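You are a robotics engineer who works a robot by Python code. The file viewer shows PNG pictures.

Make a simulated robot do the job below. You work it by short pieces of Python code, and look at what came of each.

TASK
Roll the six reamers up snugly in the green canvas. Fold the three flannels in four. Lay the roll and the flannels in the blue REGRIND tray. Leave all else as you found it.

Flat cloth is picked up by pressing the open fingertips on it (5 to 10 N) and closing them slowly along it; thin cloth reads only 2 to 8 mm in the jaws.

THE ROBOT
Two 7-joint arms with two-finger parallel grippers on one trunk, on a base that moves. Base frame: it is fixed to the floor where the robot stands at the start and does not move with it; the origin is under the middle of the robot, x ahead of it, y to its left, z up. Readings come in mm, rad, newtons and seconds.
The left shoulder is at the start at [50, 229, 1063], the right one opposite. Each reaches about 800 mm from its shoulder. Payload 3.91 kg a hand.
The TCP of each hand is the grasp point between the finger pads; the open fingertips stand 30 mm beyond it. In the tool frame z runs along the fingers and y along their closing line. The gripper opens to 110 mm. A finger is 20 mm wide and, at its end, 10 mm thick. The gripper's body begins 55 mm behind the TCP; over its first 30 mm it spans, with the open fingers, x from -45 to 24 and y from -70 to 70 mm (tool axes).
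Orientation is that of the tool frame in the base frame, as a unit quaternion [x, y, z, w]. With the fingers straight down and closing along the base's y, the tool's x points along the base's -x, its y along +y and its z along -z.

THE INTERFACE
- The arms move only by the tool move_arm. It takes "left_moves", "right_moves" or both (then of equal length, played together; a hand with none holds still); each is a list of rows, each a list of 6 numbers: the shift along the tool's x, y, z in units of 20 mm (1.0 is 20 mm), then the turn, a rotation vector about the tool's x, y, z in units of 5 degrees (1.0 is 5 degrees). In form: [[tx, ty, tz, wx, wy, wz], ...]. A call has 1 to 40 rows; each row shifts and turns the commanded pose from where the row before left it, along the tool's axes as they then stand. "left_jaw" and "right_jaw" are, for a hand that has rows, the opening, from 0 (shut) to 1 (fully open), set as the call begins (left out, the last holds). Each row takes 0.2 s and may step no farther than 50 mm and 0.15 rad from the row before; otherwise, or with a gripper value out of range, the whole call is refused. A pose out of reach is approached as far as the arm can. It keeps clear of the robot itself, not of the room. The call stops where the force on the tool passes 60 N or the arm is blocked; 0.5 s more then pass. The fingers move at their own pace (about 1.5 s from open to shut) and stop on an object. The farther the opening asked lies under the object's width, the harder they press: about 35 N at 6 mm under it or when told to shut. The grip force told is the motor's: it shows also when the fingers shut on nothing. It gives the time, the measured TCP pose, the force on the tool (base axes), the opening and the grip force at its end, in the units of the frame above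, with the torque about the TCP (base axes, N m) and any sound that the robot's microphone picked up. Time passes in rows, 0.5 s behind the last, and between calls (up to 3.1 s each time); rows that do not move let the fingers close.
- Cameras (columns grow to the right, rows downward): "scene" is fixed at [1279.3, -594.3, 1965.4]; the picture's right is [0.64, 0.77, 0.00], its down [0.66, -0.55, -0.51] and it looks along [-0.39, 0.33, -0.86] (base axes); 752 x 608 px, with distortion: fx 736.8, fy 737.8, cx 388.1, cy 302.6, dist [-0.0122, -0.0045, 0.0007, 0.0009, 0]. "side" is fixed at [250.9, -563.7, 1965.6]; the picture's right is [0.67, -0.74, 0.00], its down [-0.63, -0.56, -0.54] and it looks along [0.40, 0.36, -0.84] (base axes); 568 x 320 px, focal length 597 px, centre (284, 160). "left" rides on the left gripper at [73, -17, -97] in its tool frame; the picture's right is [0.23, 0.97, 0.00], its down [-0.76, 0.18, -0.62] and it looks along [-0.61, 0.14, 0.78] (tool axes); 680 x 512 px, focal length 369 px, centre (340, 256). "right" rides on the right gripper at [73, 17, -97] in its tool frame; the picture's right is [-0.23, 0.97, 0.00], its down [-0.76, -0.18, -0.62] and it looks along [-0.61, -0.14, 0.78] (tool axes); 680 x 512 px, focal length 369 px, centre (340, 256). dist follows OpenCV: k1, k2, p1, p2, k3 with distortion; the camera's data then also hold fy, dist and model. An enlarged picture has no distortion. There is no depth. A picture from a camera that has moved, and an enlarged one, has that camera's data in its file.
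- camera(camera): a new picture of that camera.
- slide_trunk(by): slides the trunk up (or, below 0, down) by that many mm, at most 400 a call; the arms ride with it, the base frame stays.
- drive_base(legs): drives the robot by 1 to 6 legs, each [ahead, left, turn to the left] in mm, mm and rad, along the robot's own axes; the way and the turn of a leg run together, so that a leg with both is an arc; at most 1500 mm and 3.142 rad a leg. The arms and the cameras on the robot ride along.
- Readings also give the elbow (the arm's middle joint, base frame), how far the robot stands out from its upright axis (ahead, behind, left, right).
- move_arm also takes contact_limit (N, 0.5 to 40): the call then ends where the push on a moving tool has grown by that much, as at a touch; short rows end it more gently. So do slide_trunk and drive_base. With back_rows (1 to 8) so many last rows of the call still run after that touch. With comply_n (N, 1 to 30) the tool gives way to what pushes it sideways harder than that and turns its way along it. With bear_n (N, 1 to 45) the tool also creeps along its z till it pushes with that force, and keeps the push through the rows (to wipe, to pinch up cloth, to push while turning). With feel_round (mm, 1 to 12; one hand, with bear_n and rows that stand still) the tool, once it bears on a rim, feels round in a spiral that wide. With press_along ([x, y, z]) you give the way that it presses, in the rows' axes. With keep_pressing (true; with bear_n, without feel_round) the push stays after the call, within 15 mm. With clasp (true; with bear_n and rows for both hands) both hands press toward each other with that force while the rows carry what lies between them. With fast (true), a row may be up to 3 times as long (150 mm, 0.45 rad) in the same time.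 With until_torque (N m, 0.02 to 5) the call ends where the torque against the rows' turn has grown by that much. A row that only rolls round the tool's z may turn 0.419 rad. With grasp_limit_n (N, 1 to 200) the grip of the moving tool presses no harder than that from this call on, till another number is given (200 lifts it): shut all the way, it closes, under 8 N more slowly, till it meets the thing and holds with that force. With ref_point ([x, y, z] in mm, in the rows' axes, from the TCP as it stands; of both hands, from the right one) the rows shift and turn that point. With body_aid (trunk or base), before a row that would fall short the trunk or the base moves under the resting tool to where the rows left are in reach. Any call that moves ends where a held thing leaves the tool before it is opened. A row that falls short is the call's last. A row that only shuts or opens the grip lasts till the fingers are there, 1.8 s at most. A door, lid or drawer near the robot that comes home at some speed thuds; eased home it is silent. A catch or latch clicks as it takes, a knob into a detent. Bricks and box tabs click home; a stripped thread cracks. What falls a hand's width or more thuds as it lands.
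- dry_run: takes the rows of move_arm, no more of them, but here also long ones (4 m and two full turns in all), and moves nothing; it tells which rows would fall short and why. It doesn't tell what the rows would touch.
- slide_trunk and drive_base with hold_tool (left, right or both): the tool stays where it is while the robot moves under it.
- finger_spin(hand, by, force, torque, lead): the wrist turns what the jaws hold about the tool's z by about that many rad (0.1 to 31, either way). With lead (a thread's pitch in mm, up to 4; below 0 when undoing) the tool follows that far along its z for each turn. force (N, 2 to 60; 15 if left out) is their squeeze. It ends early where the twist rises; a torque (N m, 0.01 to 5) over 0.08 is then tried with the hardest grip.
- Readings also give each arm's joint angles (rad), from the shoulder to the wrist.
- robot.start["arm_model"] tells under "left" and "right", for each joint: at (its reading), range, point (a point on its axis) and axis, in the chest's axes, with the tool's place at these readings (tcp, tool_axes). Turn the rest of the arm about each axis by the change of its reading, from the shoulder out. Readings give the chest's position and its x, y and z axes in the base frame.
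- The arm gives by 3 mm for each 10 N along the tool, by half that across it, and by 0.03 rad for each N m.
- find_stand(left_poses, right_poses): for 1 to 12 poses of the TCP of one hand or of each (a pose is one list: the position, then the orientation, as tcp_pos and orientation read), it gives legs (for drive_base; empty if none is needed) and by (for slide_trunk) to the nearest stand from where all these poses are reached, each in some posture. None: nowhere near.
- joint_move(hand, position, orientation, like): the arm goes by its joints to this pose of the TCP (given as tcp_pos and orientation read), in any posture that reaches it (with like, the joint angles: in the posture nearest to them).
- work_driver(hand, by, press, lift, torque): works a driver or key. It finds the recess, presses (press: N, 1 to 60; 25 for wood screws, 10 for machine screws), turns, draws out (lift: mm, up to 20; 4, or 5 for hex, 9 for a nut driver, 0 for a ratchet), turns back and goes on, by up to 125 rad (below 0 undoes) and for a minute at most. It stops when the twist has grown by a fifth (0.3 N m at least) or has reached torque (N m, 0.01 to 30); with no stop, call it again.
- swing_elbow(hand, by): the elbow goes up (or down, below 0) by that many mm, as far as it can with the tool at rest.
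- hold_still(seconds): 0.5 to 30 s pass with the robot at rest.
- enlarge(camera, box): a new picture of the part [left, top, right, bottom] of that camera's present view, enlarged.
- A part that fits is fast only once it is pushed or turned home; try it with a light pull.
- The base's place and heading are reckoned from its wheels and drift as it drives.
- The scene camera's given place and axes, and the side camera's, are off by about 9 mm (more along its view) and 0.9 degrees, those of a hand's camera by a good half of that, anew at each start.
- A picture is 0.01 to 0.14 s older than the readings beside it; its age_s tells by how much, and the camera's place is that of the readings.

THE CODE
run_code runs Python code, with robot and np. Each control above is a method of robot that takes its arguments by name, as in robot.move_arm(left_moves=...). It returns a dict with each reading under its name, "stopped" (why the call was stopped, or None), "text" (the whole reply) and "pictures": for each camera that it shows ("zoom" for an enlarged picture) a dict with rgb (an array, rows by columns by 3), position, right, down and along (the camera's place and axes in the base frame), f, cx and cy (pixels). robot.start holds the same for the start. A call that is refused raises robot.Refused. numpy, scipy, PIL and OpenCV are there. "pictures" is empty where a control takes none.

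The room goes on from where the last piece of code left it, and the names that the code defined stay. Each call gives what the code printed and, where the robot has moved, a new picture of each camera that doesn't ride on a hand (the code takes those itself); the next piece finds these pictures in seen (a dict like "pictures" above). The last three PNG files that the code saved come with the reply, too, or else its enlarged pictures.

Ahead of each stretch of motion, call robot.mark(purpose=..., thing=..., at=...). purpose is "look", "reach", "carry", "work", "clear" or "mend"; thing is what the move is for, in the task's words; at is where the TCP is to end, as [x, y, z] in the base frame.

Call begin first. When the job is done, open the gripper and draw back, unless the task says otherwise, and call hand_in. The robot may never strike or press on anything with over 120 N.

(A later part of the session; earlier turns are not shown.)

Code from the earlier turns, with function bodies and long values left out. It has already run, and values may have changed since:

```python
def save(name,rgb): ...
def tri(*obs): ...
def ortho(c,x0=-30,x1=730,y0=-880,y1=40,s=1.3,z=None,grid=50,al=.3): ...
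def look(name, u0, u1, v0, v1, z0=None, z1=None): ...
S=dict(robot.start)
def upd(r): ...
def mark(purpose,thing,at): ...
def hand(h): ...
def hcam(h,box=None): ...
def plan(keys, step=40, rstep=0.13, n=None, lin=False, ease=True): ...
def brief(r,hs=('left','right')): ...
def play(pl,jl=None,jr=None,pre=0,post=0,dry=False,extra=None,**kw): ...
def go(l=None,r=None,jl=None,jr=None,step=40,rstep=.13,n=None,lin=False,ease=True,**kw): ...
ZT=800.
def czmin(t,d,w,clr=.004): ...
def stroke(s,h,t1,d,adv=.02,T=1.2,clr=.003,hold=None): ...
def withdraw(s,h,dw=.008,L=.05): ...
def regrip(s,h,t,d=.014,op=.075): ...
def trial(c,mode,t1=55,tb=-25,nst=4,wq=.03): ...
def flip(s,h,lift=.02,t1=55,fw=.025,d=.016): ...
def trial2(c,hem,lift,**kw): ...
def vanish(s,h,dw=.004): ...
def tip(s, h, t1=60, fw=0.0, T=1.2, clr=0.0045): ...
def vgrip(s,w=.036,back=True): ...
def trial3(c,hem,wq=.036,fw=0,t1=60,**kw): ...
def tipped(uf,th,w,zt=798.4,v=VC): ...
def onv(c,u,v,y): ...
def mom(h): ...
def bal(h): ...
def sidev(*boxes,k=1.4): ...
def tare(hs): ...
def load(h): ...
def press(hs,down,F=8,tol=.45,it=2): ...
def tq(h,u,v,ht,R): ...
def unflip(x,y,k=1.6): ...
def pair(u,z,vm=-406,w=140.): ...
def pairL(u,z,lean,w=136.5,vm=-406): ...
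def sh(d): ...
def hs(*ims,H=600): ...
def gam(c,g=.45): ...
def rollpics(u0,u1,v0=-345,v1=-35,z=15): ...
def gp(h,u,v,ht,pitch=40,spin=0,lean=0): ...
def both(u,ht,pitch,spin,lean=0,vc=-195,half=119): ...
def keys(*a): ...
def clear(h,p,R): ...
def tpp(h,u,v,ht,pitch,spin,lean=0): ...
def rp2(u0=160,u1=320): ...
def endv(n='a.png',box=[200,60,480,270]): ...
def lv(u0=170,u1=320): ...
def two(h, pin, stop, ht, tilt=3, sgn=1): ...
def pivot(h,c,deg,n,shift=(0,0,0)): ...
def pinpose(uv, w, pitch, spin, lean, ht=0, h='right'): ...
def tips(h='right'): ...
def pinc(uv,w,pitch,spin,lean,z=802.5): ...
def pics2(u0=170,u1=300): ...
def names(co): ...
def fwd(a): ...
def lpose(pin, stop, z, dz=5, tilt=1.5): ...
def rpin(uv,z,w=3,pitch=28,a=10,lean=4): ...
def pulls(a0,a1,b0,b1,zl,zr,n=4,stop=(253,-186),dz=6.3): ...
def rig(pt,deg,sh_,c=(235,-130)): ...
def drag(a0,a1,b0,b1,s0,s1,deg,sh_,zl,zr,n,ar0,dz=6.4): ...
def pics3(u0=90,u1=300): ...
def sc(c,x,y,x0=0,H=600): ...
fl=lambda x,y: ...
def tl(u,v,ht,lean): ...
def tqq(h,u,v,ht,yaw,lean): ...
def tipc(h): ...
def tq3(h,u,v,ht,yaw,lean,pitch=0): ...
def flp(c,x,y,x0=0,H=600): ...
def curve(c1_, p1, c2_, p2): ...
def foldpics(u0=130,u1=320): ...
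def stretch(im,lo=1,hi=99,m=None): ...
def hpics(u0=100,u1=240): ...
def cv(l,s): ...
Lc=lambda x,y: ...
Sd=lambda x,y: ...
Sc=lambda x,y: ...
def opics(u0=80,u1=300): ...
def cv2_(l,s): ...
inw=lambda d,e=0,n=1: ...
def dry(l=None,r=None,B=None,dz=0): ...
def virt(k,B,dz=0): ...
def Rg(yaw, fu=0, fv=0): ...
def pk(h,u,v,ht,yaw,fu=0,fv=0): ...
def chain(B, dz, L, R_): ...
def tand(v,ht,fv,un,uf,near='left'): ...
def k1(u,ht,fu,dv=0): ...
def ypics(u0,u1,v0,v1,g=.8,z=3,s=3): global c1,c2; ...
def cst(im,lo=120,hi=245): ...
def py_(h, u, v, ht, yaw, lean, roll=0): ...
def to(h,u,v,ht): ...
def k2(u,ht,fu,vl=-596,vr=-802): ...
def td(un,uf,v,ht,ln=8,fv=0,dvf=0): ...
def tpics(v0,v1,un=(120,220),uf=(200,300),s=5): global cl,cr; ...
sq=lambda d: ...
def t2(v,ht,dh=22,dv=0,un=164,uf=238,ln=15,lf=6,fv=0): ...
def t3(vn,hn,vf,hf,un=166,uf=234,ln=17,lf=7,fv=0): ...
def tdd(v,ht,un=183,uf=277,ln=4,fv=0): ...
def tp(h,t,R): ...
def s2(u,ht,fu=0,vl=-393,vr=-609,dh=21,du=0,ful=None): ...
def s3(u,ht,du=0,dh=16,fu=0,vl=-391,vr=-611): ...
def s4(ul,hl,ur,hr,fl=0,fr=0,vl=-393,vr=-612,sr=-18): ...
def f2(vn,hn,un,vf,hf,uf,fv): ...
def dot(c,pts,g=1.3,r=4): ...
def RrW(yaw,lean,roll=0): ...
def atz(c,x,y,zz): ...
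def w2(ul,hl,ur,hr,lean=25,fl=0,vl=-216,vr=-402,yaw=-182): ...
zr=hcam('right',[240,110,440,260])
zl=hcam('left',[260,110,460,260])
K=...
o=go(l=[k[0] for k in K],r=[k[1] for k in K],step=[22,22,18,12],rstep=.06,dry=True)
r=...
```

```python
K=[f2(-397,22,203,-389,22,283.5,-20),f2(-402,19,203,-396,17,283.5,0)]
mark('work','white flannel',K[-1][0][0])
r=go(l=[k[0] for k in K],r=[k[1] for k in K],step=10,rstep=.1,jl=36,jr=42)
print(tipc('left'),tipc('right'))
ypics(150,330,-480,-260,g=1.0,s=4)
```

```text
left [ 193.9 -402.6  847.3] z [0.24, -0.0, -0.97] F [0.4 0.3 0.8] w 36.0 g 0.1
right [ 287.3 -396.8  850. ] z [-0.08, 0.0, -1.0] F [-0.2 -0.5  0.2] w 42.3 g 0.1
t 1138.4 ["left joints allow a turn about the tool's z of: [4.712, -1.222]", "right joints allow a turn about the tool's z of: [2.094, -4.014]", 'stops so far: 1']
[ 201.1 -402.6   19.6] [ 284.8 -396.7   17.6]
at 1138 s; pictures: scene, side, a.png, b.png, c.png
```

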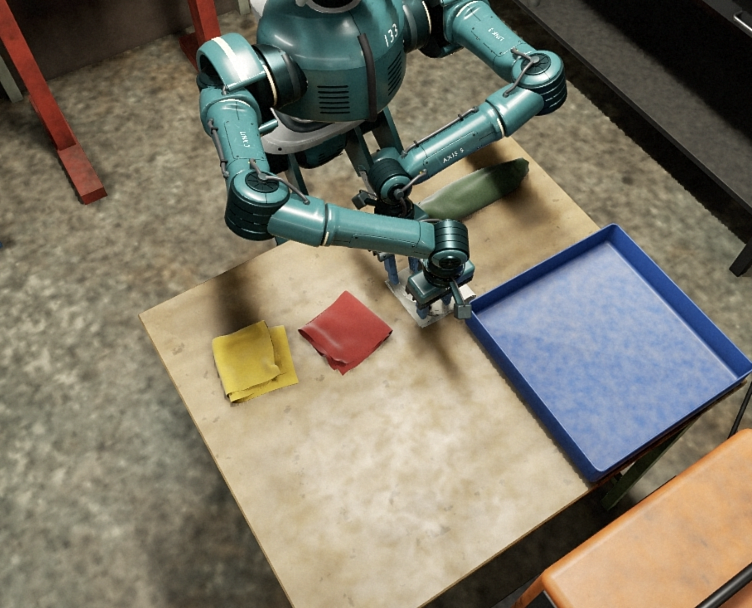

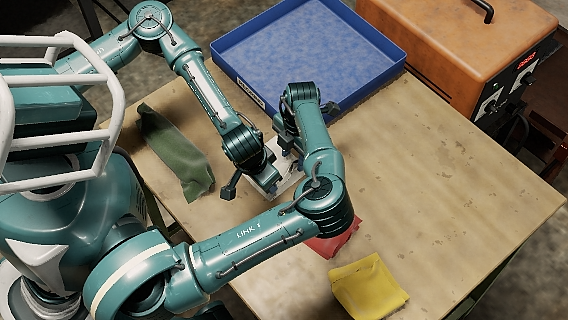

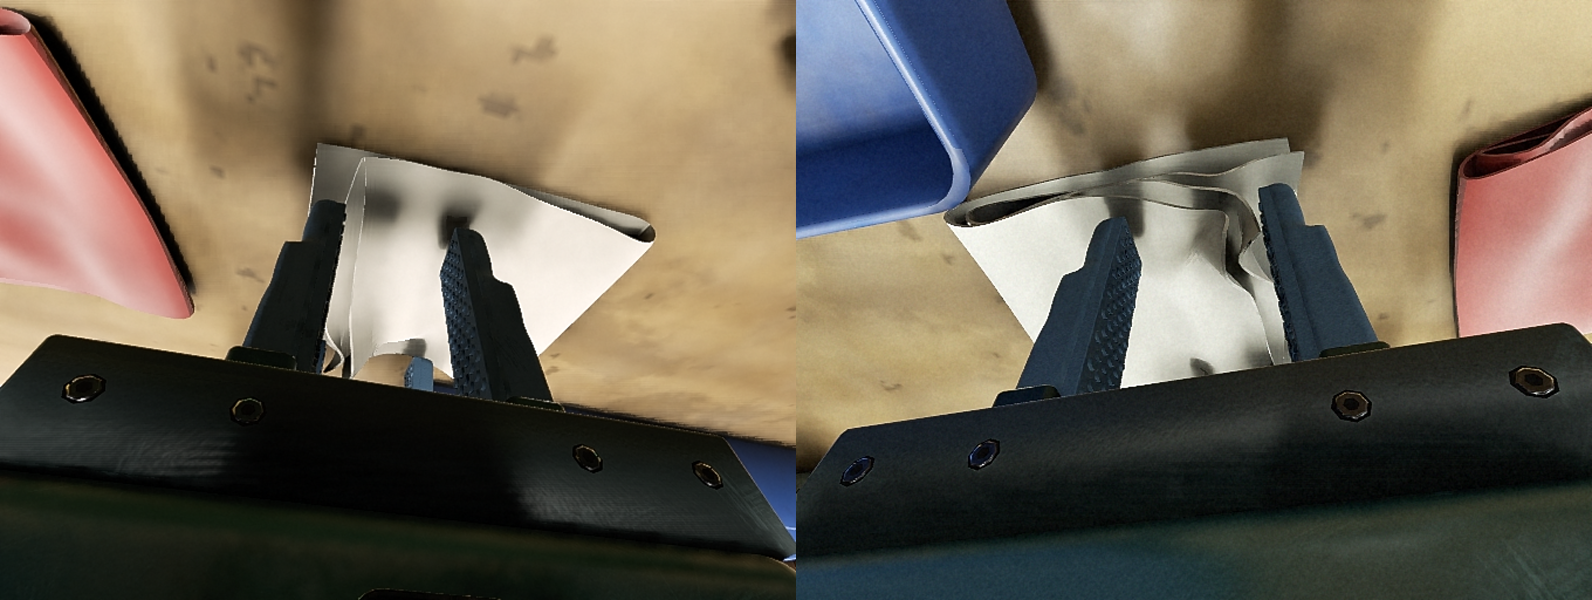

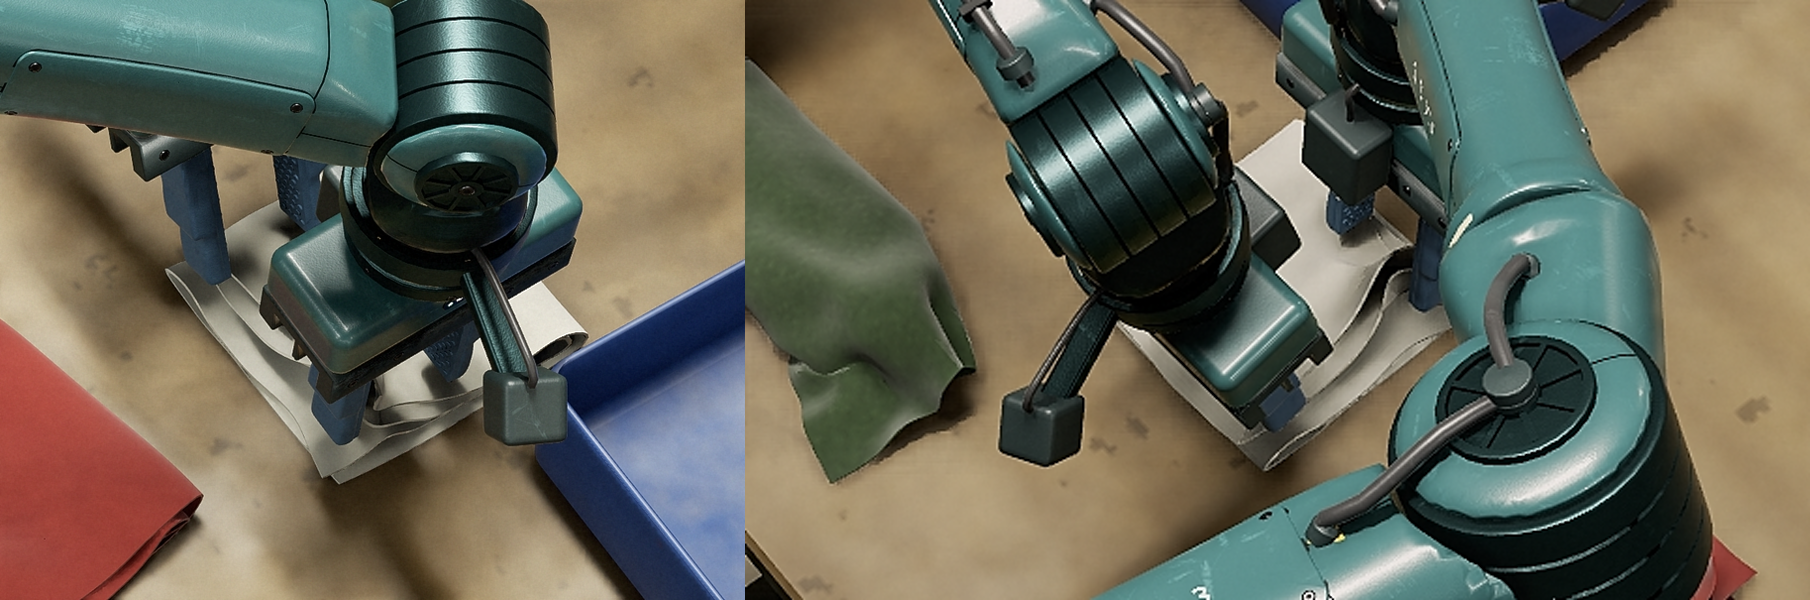

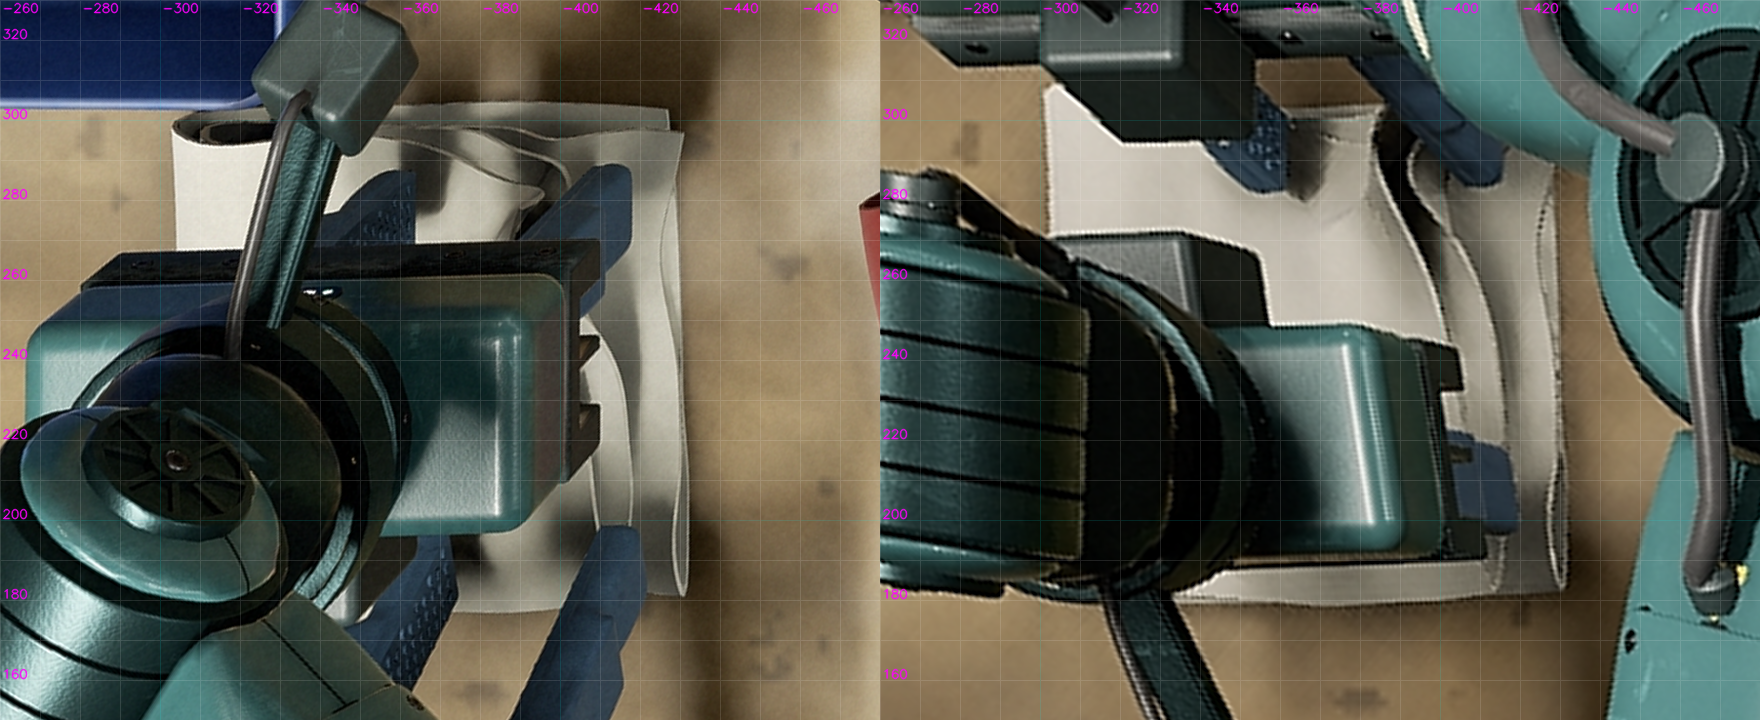

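```python
Rr=Rg(-178,5,4)
Kr=[tp('right',(285,-402,13),Rr),tp('right',(285,-425,12.5),Rr),tp('right',(285,-445,14),Rr),tp('right',(283,-450,40),Rr),tp('right',(272,-446,75),Rg(-170,3,0))]
Kl=[tp('left',(200,-402,32),Rg(2,-14,0)),tp('left',(194,-392,62),Rg(0,-13,0)),tp('left',(180,-330,95),Rg(-15,-10,0)),tp('left',(140,-190,110),Rg(-55,-5,0)),tp('left',(102,-58,95),Rg(-90,0,0))]
keys={'left':Kl,'right':Kr}
pl=plan(keys,step=[9,16,26,42,42],rstep=.14)
o=play(pl,dry=True)
if 'every row' in o['text']:
    mark('work','white flannel',Kr[2][0])
    r=play(pl,jl=75,jr=24)
    print(tipc('left'),tipc('right'))
    ypics(150,330,-480,-260,g=1.0,s=4)
```

```text
18 rows: every row is in reach
left [101.  -57.7 922.9] z [0.01, -0.0, -1.0] F [0.2 0.2 0.9] w 75.0 g 0.1
right [ 272.9 -445.1  907.3] z [-0.05, -0.0, -1.0] F [-0.3 -0.3  0.4] w 24.3 g 0.0
t 1142.5 ["left joints allow a turn about the tool's z of: [2.443, -3.491]", "right joints allow a turn about the tool's z of: [2.443, -3.84]", 'stops so far: 1']
[101.2 -57.7  94.3] [ 271.3 -445.2   74.8]
at 1143 s; pictures: scene, side, a.png, b.png, c.png
```

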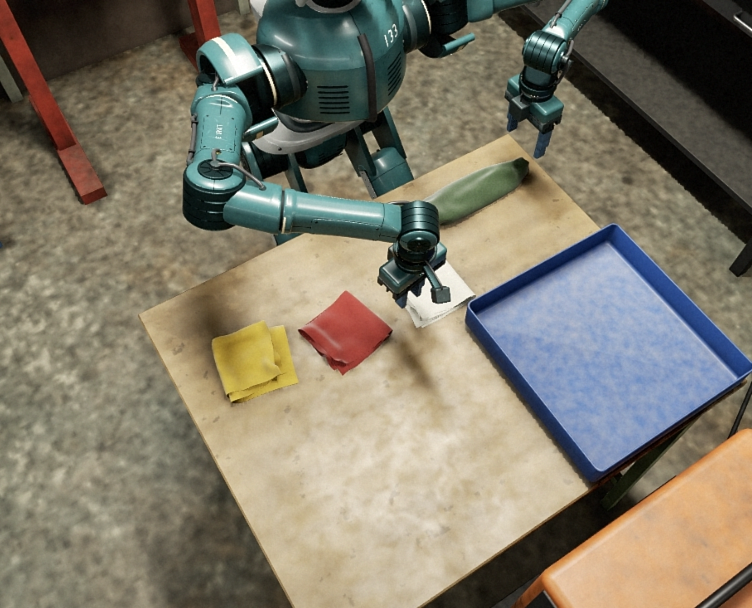

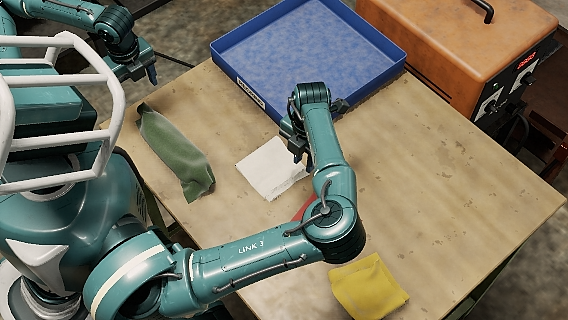

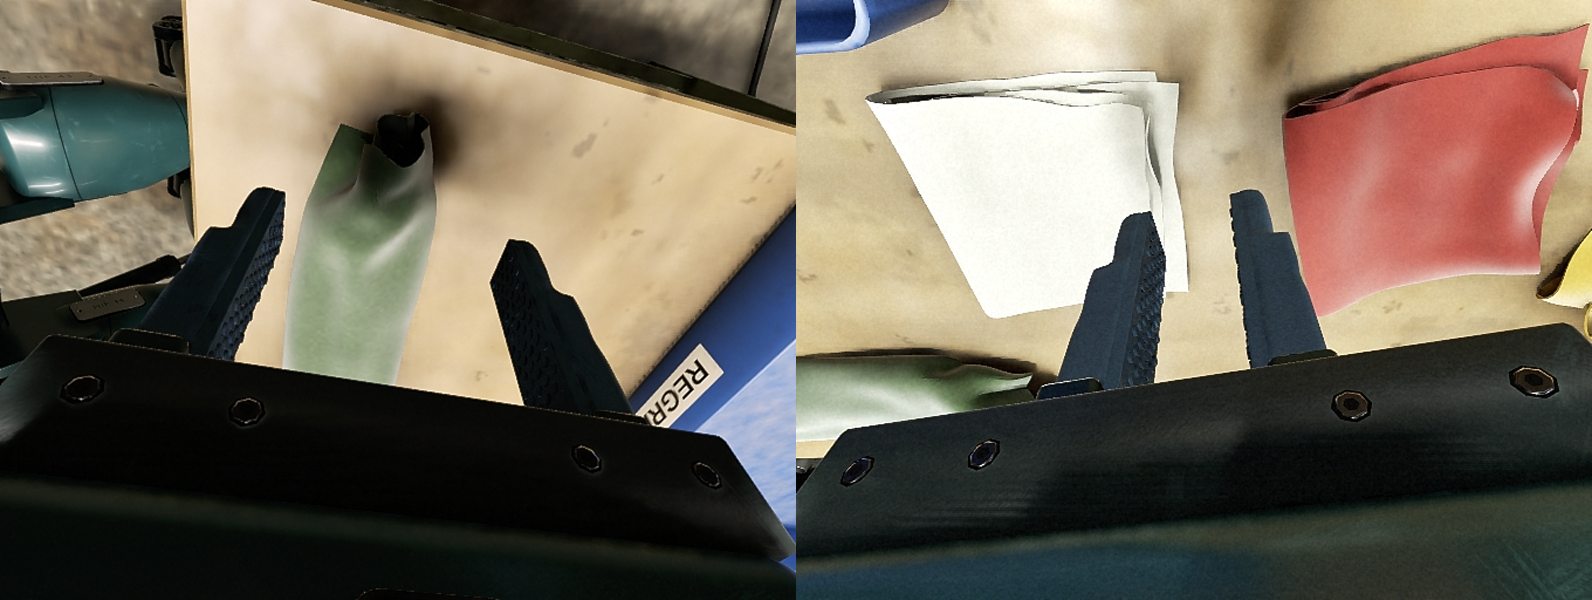

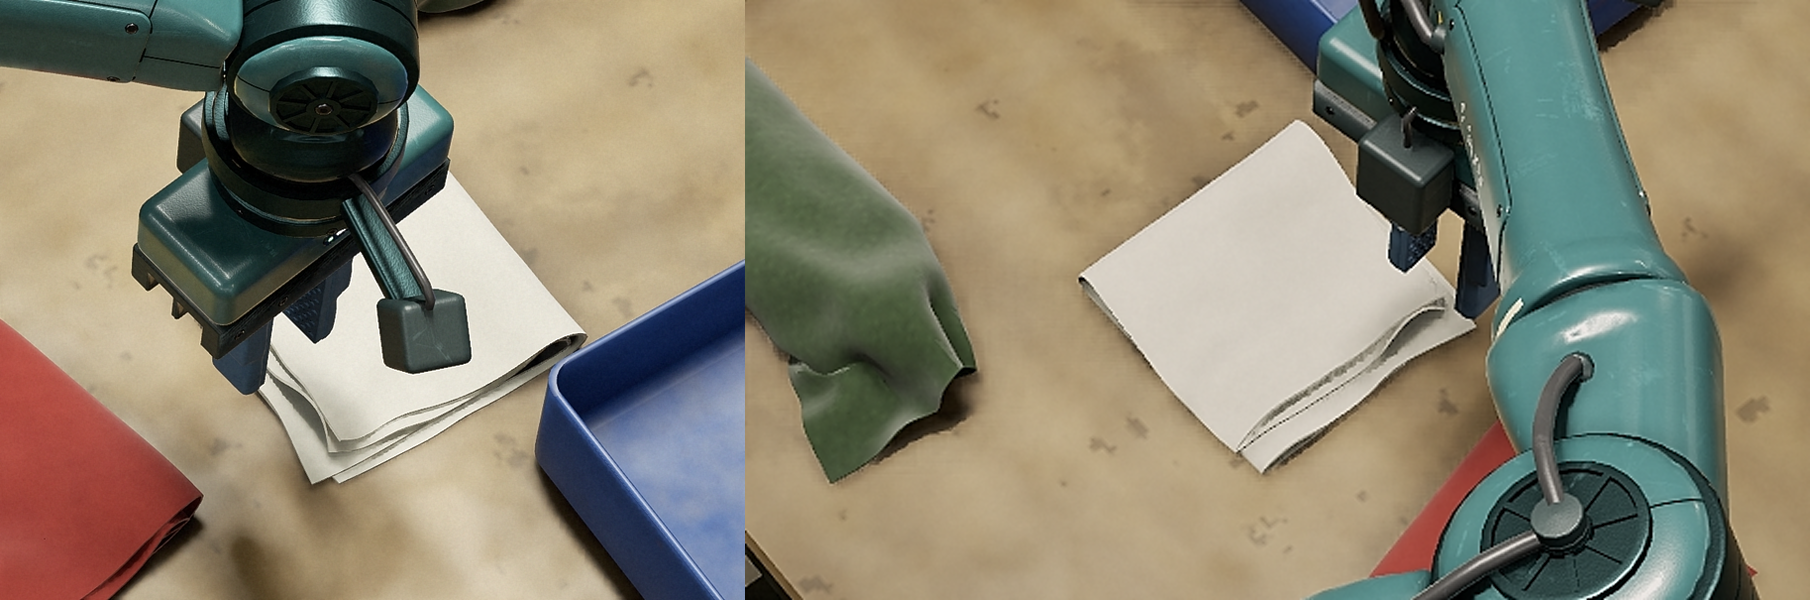

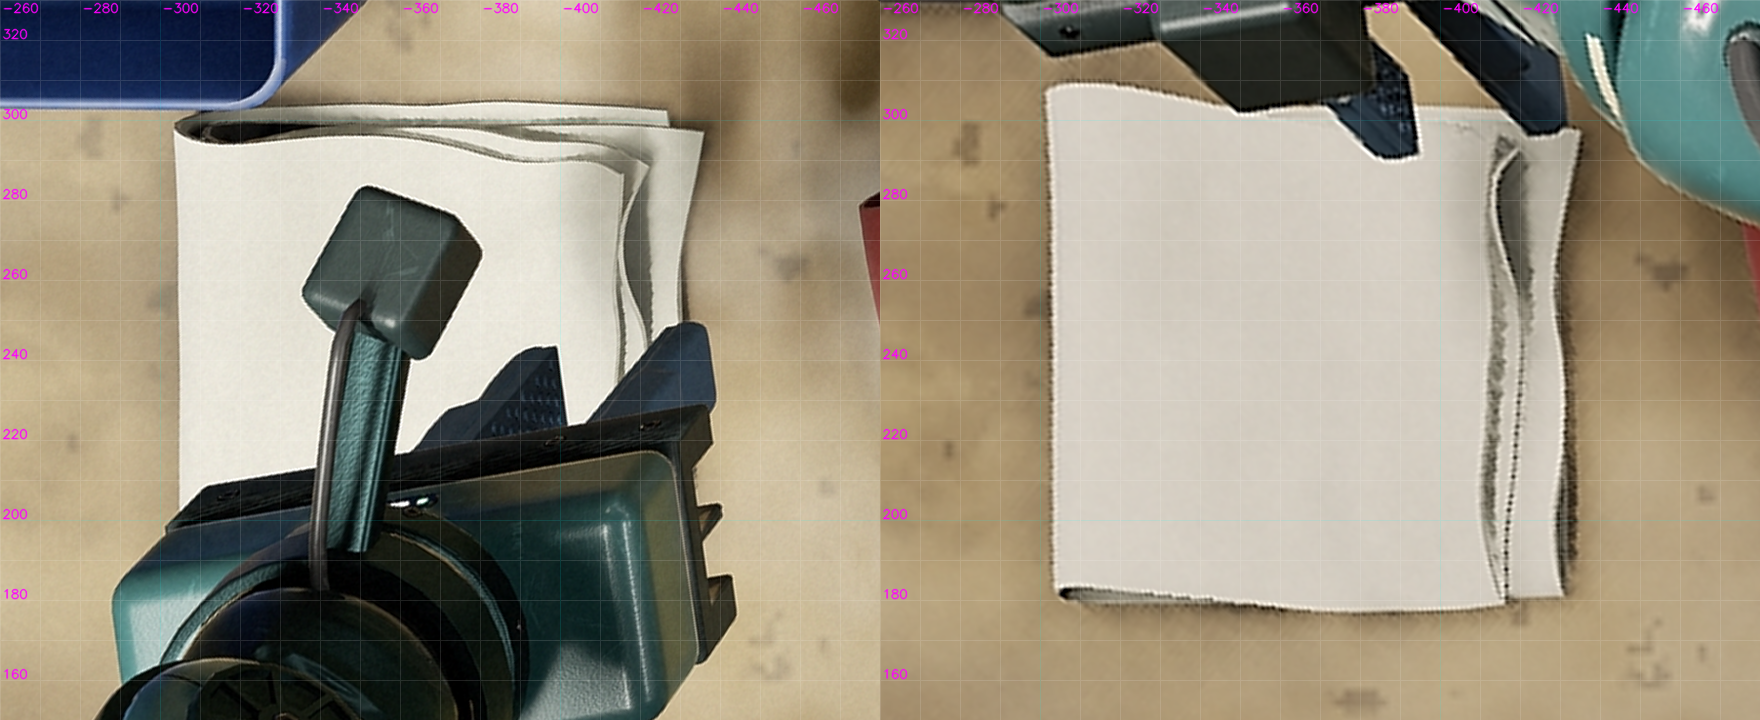

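```python
c1=look('scene',40,150,-340,-10,ZT,ZT+50);c2=look('side',40,150,-340,-10,ZT,ZT+50)
save('a.png',hs(gam(c1,.7),gam(c2,.7),H=600))
zl=hcam('left',[230,70,410,230]);a=look('side',40,150,-340,-240,ZT,ZT+50)
save('b.png',hs(gam(zl,.6),gam(a,.6),H=600))
print([k for k in S.keys()])
print(S['text'][:1500])
for yr in(-90,-270):
  for (u,ht,ln) in((100,5,0),(100,130,0),(330,150,-8),(500,85,-22),(390,18,-10)):
    print(yr,u,end=' ');dry(l=[tp('left',(u,-58,ht),Rg(-90,ln,0))],r=[tp('right',(u,-300,ht),Rg(yr,ln,0))])
```

```text
['stopped', 'text', 'time_s', 'left_tcp_pos', 'left_orientation', 'left_wrist_force', 'left_moment', 'left_gripper_width', 'left_grip_force', 'left_joint angles', 'left_elbow', 'right_tcp_pos', 'right_orientation', 'right_wrist_force', 'right_moment', 'right_gripper_width', 'right_grip_force', 'right_joint angles', 'right_elbow', 'trunk travel left (down, up)', 'robot x, y, heading', 'stands out', 'chest position', 'chest axes', 'pictures', 'arm_model', 'stops so far', 'stopped in leg 3', "right joints allow a turn about the tool's z of", 'a touch in row 5; it went on from row 7', 'left_mean force', 'right_mean force', "left joints allow a turn about the tool's z of", 'stopped in row 5 (right hand)', 'stopped in row 6 (left hand)', 'stopped in row 6 (right hand)', 'stopped in row 5 (left hand)', 'stopped in row 10 (right hand)', 'stopped in row 8 (left hand)', 'stopped in row 7 (right hand)', 'left hand out of reach, approached as far as the arm can']
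time_s: 1142.5
left_tcp_pos: [633.6, 289.9, 922.9]
left_orientation: [0.743, 0.669, 0.002, 0.003]
left_wrist_force: [0.2, 0.2, 0.9]
left_moment: [-0.01, 0.03, -0.03]
left_gripper_width: 75.0
left_grip_force: 0.1
left_joint angles: [1.847, 1.302, -1.663, 2.4, 1.742, -1.63, -0.468]
left_elbow: [507.8, 563.0, 1090.2]
right_tcp_pos: [762.6, -113.8, 907.3]
right_orientation: [0.999, 0.03, -0.026, -0.002]
right_wrist_force: [-0.3, -0.3, 0.4]
right_moment: [0.02, -0.04, 0.01]
right_gripper_width: 24.3
right_grip_force: 0.0
right_joint angles: [1.911, 0.511, -1.937, 1.623, -1.236, 1.4, 0.852]
right_elbow: [578.2, -337.0, 1150.8]
left joints allow a turn about the tool's z of: [2.443, -3.491]
right joints allow a turn about the tool's z of: [2.443, -3.84]
trunk travel left (down, up): [-285.0, 218.0]
robot x, y, heading: [304.7, 58.1, -0.106]
stands out: [580.0, 300.0, 580.0, 440.0]
chest position: [303.8, 59.3, 1064.6]
chest axes: [[0.9941, -0.1086, 0.0], [0.1086, 0.9941, 0.0001], [0.0, -0.0001, 1.0]]
stops so far: 1
-90 100 1 rows: every row is in reach
-90 100 1 rows: every row is in reach
-90 330 1 rows: every row is in reach
-90 500 1 rows: right hand would fall short: row 1 (row 1: the arm is stretched; short by 17.0 mm and 0.087 rad; no clear posture reaches the last pose from here; it does with the base 100.0 mm ahead and 0.0 to the left; it does with the tool turned by [0.297, -0.401, 0.14] rad about the base axes; with body_aid the robot looks for a place from which the rows are in reach)
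-90 390 1 rows: every row is in reach
-270 100 1 rows: every row is in reach
-270 100 1 rows: every row is in reach
-270 330 1 rows: every row is in reach
-270 500 1 rows: right hand would fall short: row 1 (row 1: joint 2, 4 at its end (1 is at the shoulder); short by 14.0 mm and 0.087 rad; no clear posture reaches the last pose from here; it does with the base 100.0 mm ahead and 0.0 to the left; it does with the tool turned by [-0.052, -0.524, 0.0] rad about the base axes; with body_aid the robot looks for a place from which the rows are in reach)
-270 390 1 rows: every row is in reach
at 1143 s; pictures: scene, side, a.png, b.png
```

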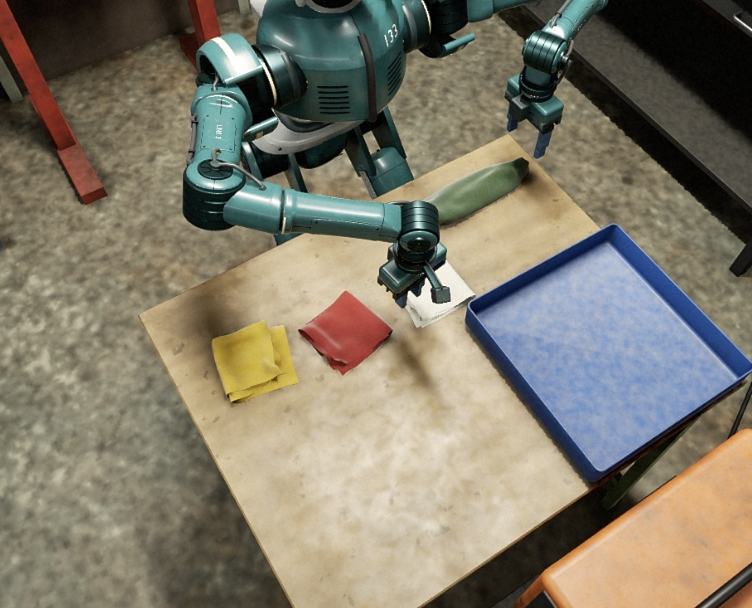

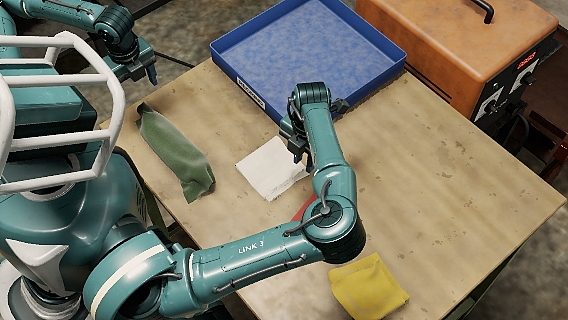

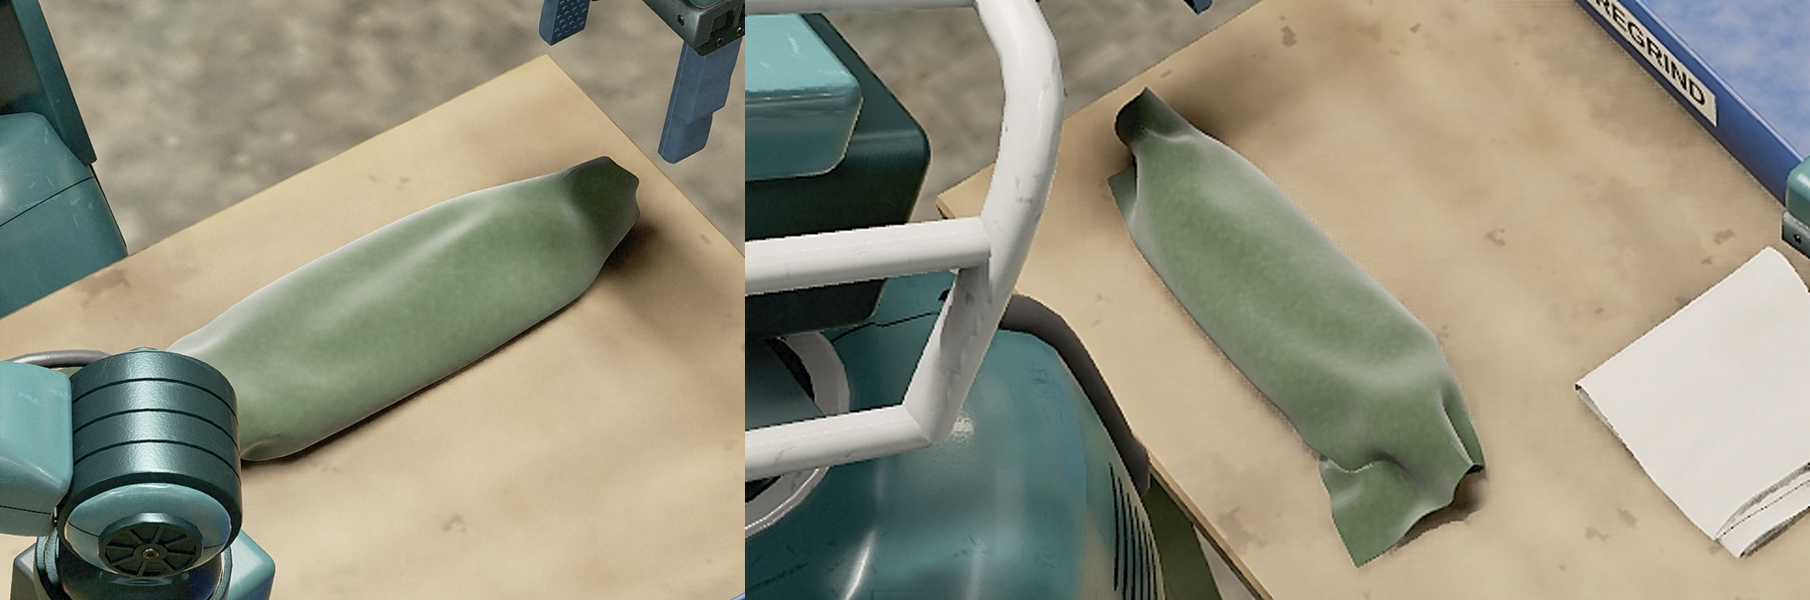

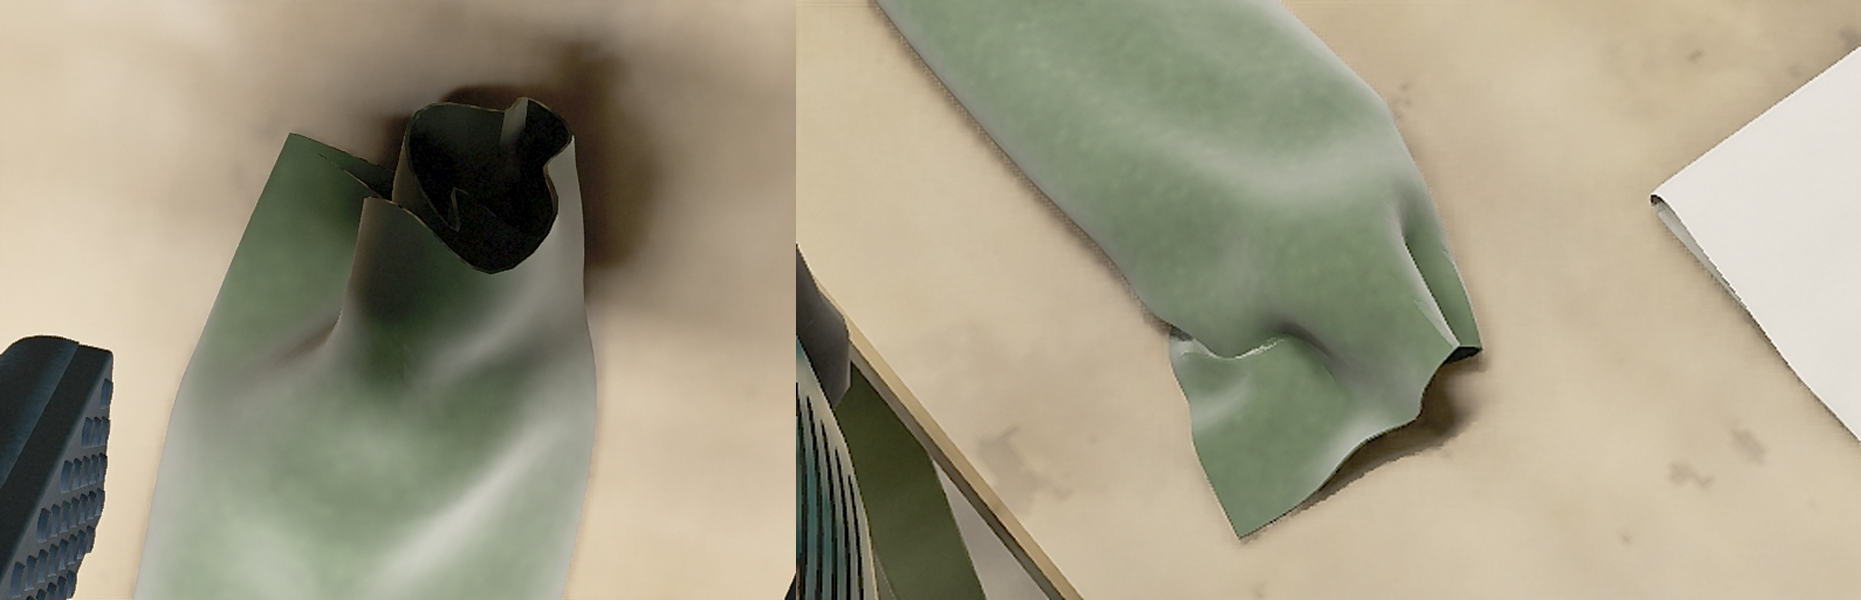

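```python
cl_hi=hcam('left',[230,70,410,230]); cl_hi0=hcam('left')
Kr=[tp('right',(200,-380,88),Rg(-215,0,0)),tp('right',(100,-303,72),Rg(-270,0,0))]
Kl=[tp('left',(101,-57,80),Rg(-90,0,0)),tp('left',(100,-57,56),Rg(-90,0,0))]
o=go(l=Kl,r=Kr,step=30,dry=True)
if 'every row' in o['text']:
    mark('reach','roll',Kr[-1][0])
    r=go(l=Kl,r=Kr,step=30,jr=75)
    print(tipc('left'),tipc('right'))
    cl=hcam('left');cr=hcam('right')
    save('a.png',hs(gam(cl,.6),gam(cr,.6),H=700))
    zl=hcam('left',[220,70,440,260]);zr=hcam('right',[240,70,460,260])
    save('b.png',hs(gam(zl,.5),gam(zr,.5),H=700))
```

```text
16 rows: every row is in reach
left [100.4 -56.5 885.2] z [-0.0, 0.0, -1.0] F [0.4 0.7 0.9] w 75.0 g 0.0
right [  99.3 -304.1  905.1] z [-0.0, -0.0, -1.0] F [-0.8 -0.1  0.6] w 75.0 g 0.1
t 1146.2 ["left joints allow a turn about the tool's z of: [2.443, -3.491]", "right joints allow a turn about the tool's z of: [0.524, -6.283]", 'stops so far: 1']
[100.3 -56.4  56.6] [  99.3 -304.2   72.6]
at 1146 s; pictures: scene, side, a.png, b.png
```

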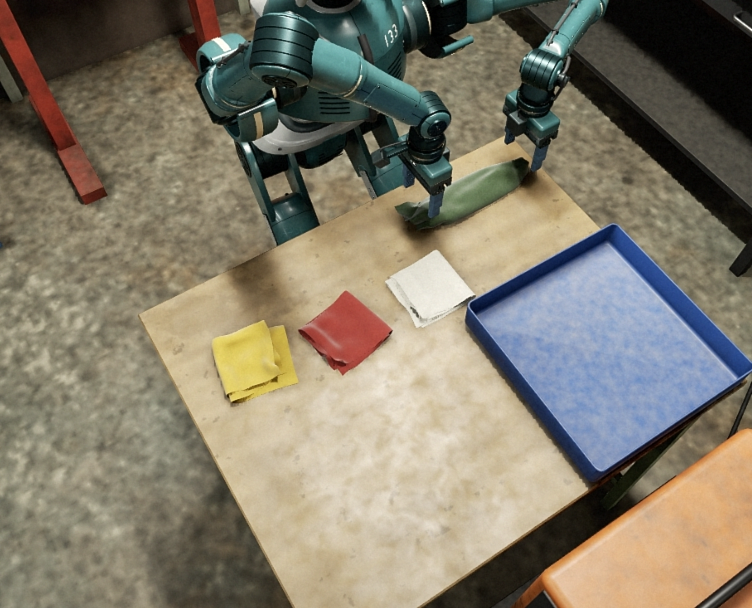

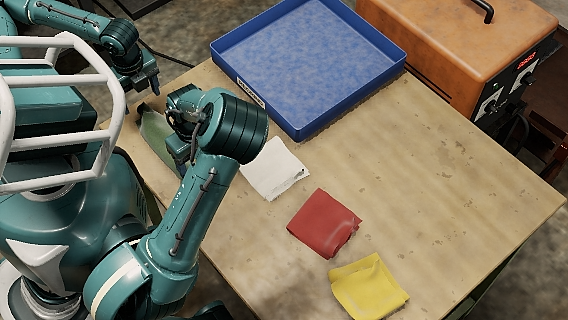

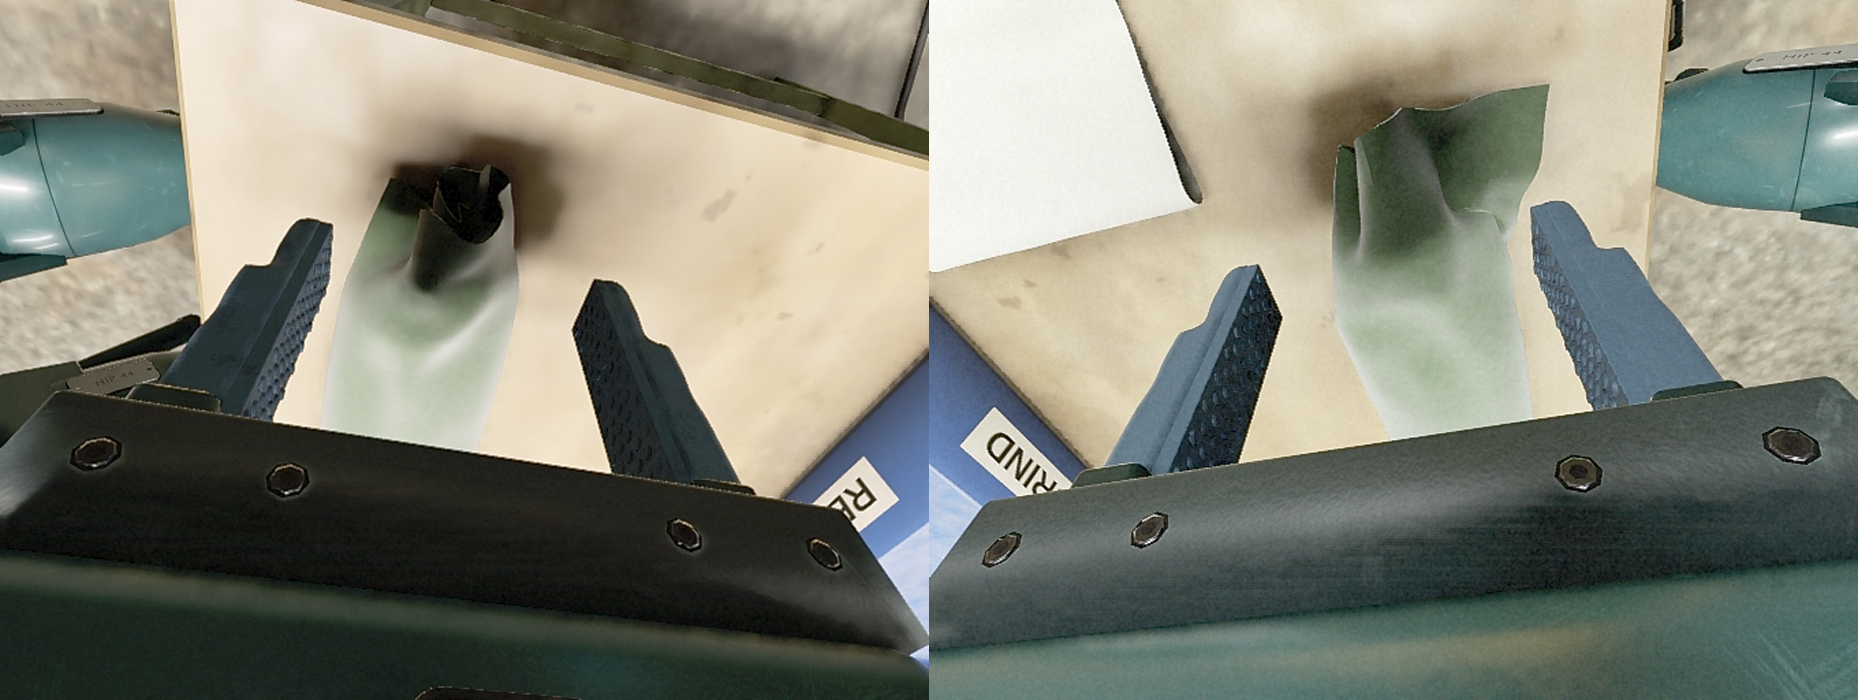

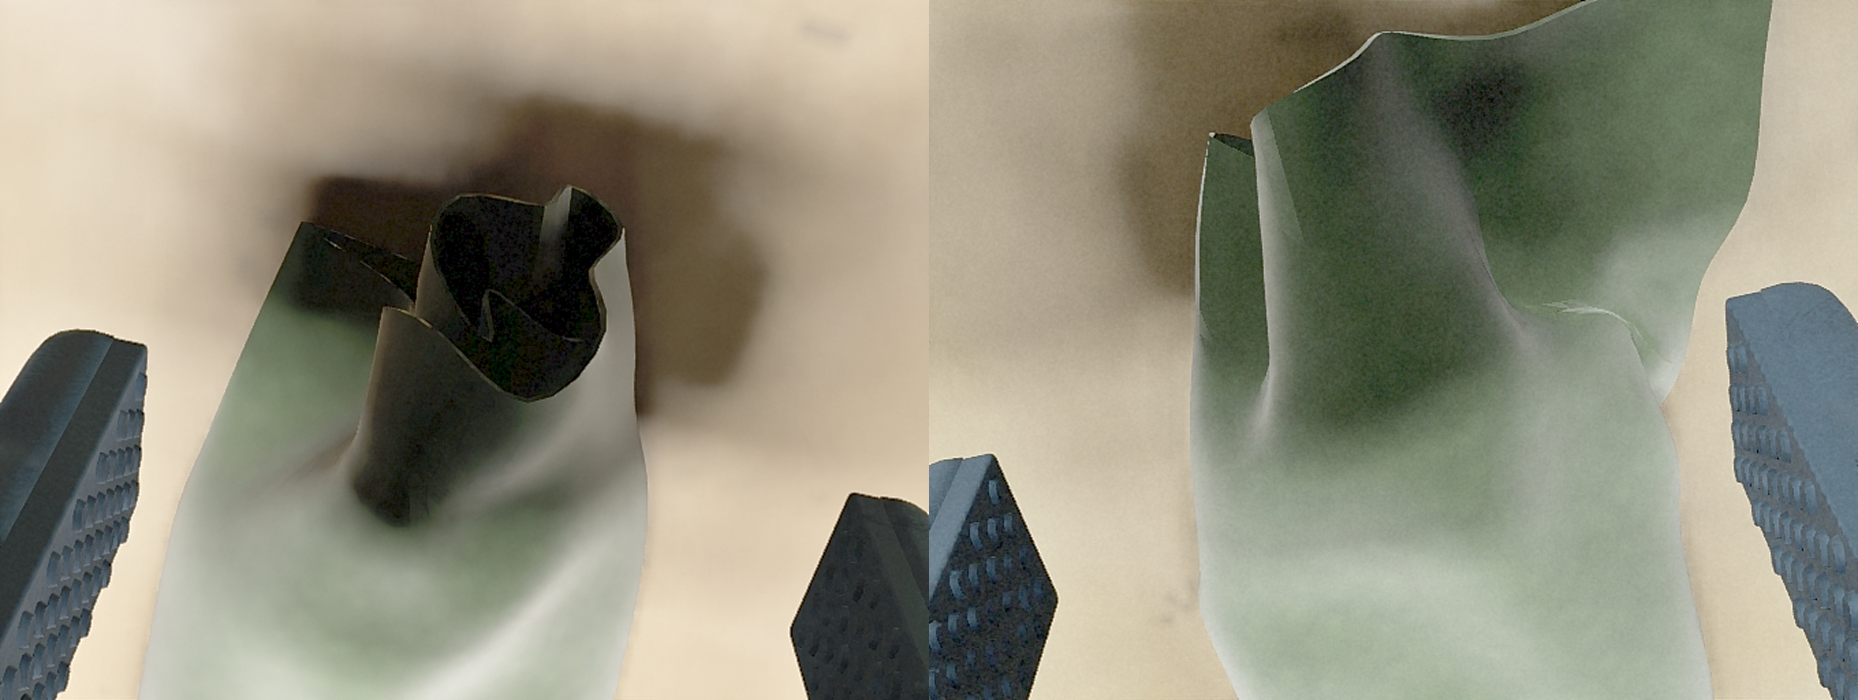

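```python
for n,p,q in(('top',(490,272),(528,400)),('flapbend',(370,198),(385,308)),('rear loop',(290,133),(302,222)),('front',(572,135),(623,230)),('frontbot',(522,97),(570,186)),('rearbot',(412,112),(435,220)),('inner',(455,190),(488,292))):
    x,e=tri(sc(cl_hi,*p),sc(zl,*q,0,700));print('L',n,(x-[0,0,ZT]).round(),e)
for n,p,q in(('P1',(1481,349),sc(zr,1212,133,929,700)),('P2',(1456,347),sc(zr,1253,120,929,700)),('P3',(1421,415),sc(zr,1380,33,929,700)),('corner',(1240,538),sc(cr,1549,85,929,700)),('crease',(1283,337),sc(zr,1515,308,929,700))):
    x,e=tri(sc(a,*p,796),q);print('R',n,(x-[0,0,ZT]).round(),e)
c1=look('scene',40,150,-340,-260,ZT,ZT+50);c2=look('scene',40,150,-340,-10,ZT,ZT+50)
save('a.png',hs(gam(c1,.5),gam(c2,.5),H=700))
A=ortho(cl,30,170,-130,-10,5,ZT+12,10,.15);B=ortho(cr,30,170,-350,-230,5,ZT+14,10,.15)
save('b.png',np.hstack([gam({'rgb':A},.6),gam({'rgb':B},.6)]))
```

```text
L top [103. -56.  31.] [0.2, 0.2]
L flapbend [ 84. -54.  18.] [0.7, 0.7]
L rear loop [ 70. -57. -13.] [0.5, 0.5]
L front [114. -45.  -6.] [0.1, 0.1]
L frontbot [106. -43. -12.] [0.1, 0.1]
L rearbot [ 87. -39.  25.] [0.4, 0.4]
L inner [ 97. -55.   1.] [0.3, 0.3]
R P1 [ 113. -326.   27.] [0.0, 0.0]
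R P2 [ 105. -330.   43.] [0.6, 0.6]
R P3 [  90. -332.   28.] [0.2, 0.2]
R corner [  40. -323.    9.] [1.3, 1.3]
R crease [  79. -290.   21.] [2.4, 2.4]
at 1146 s; pictures: a.png, b.png
```

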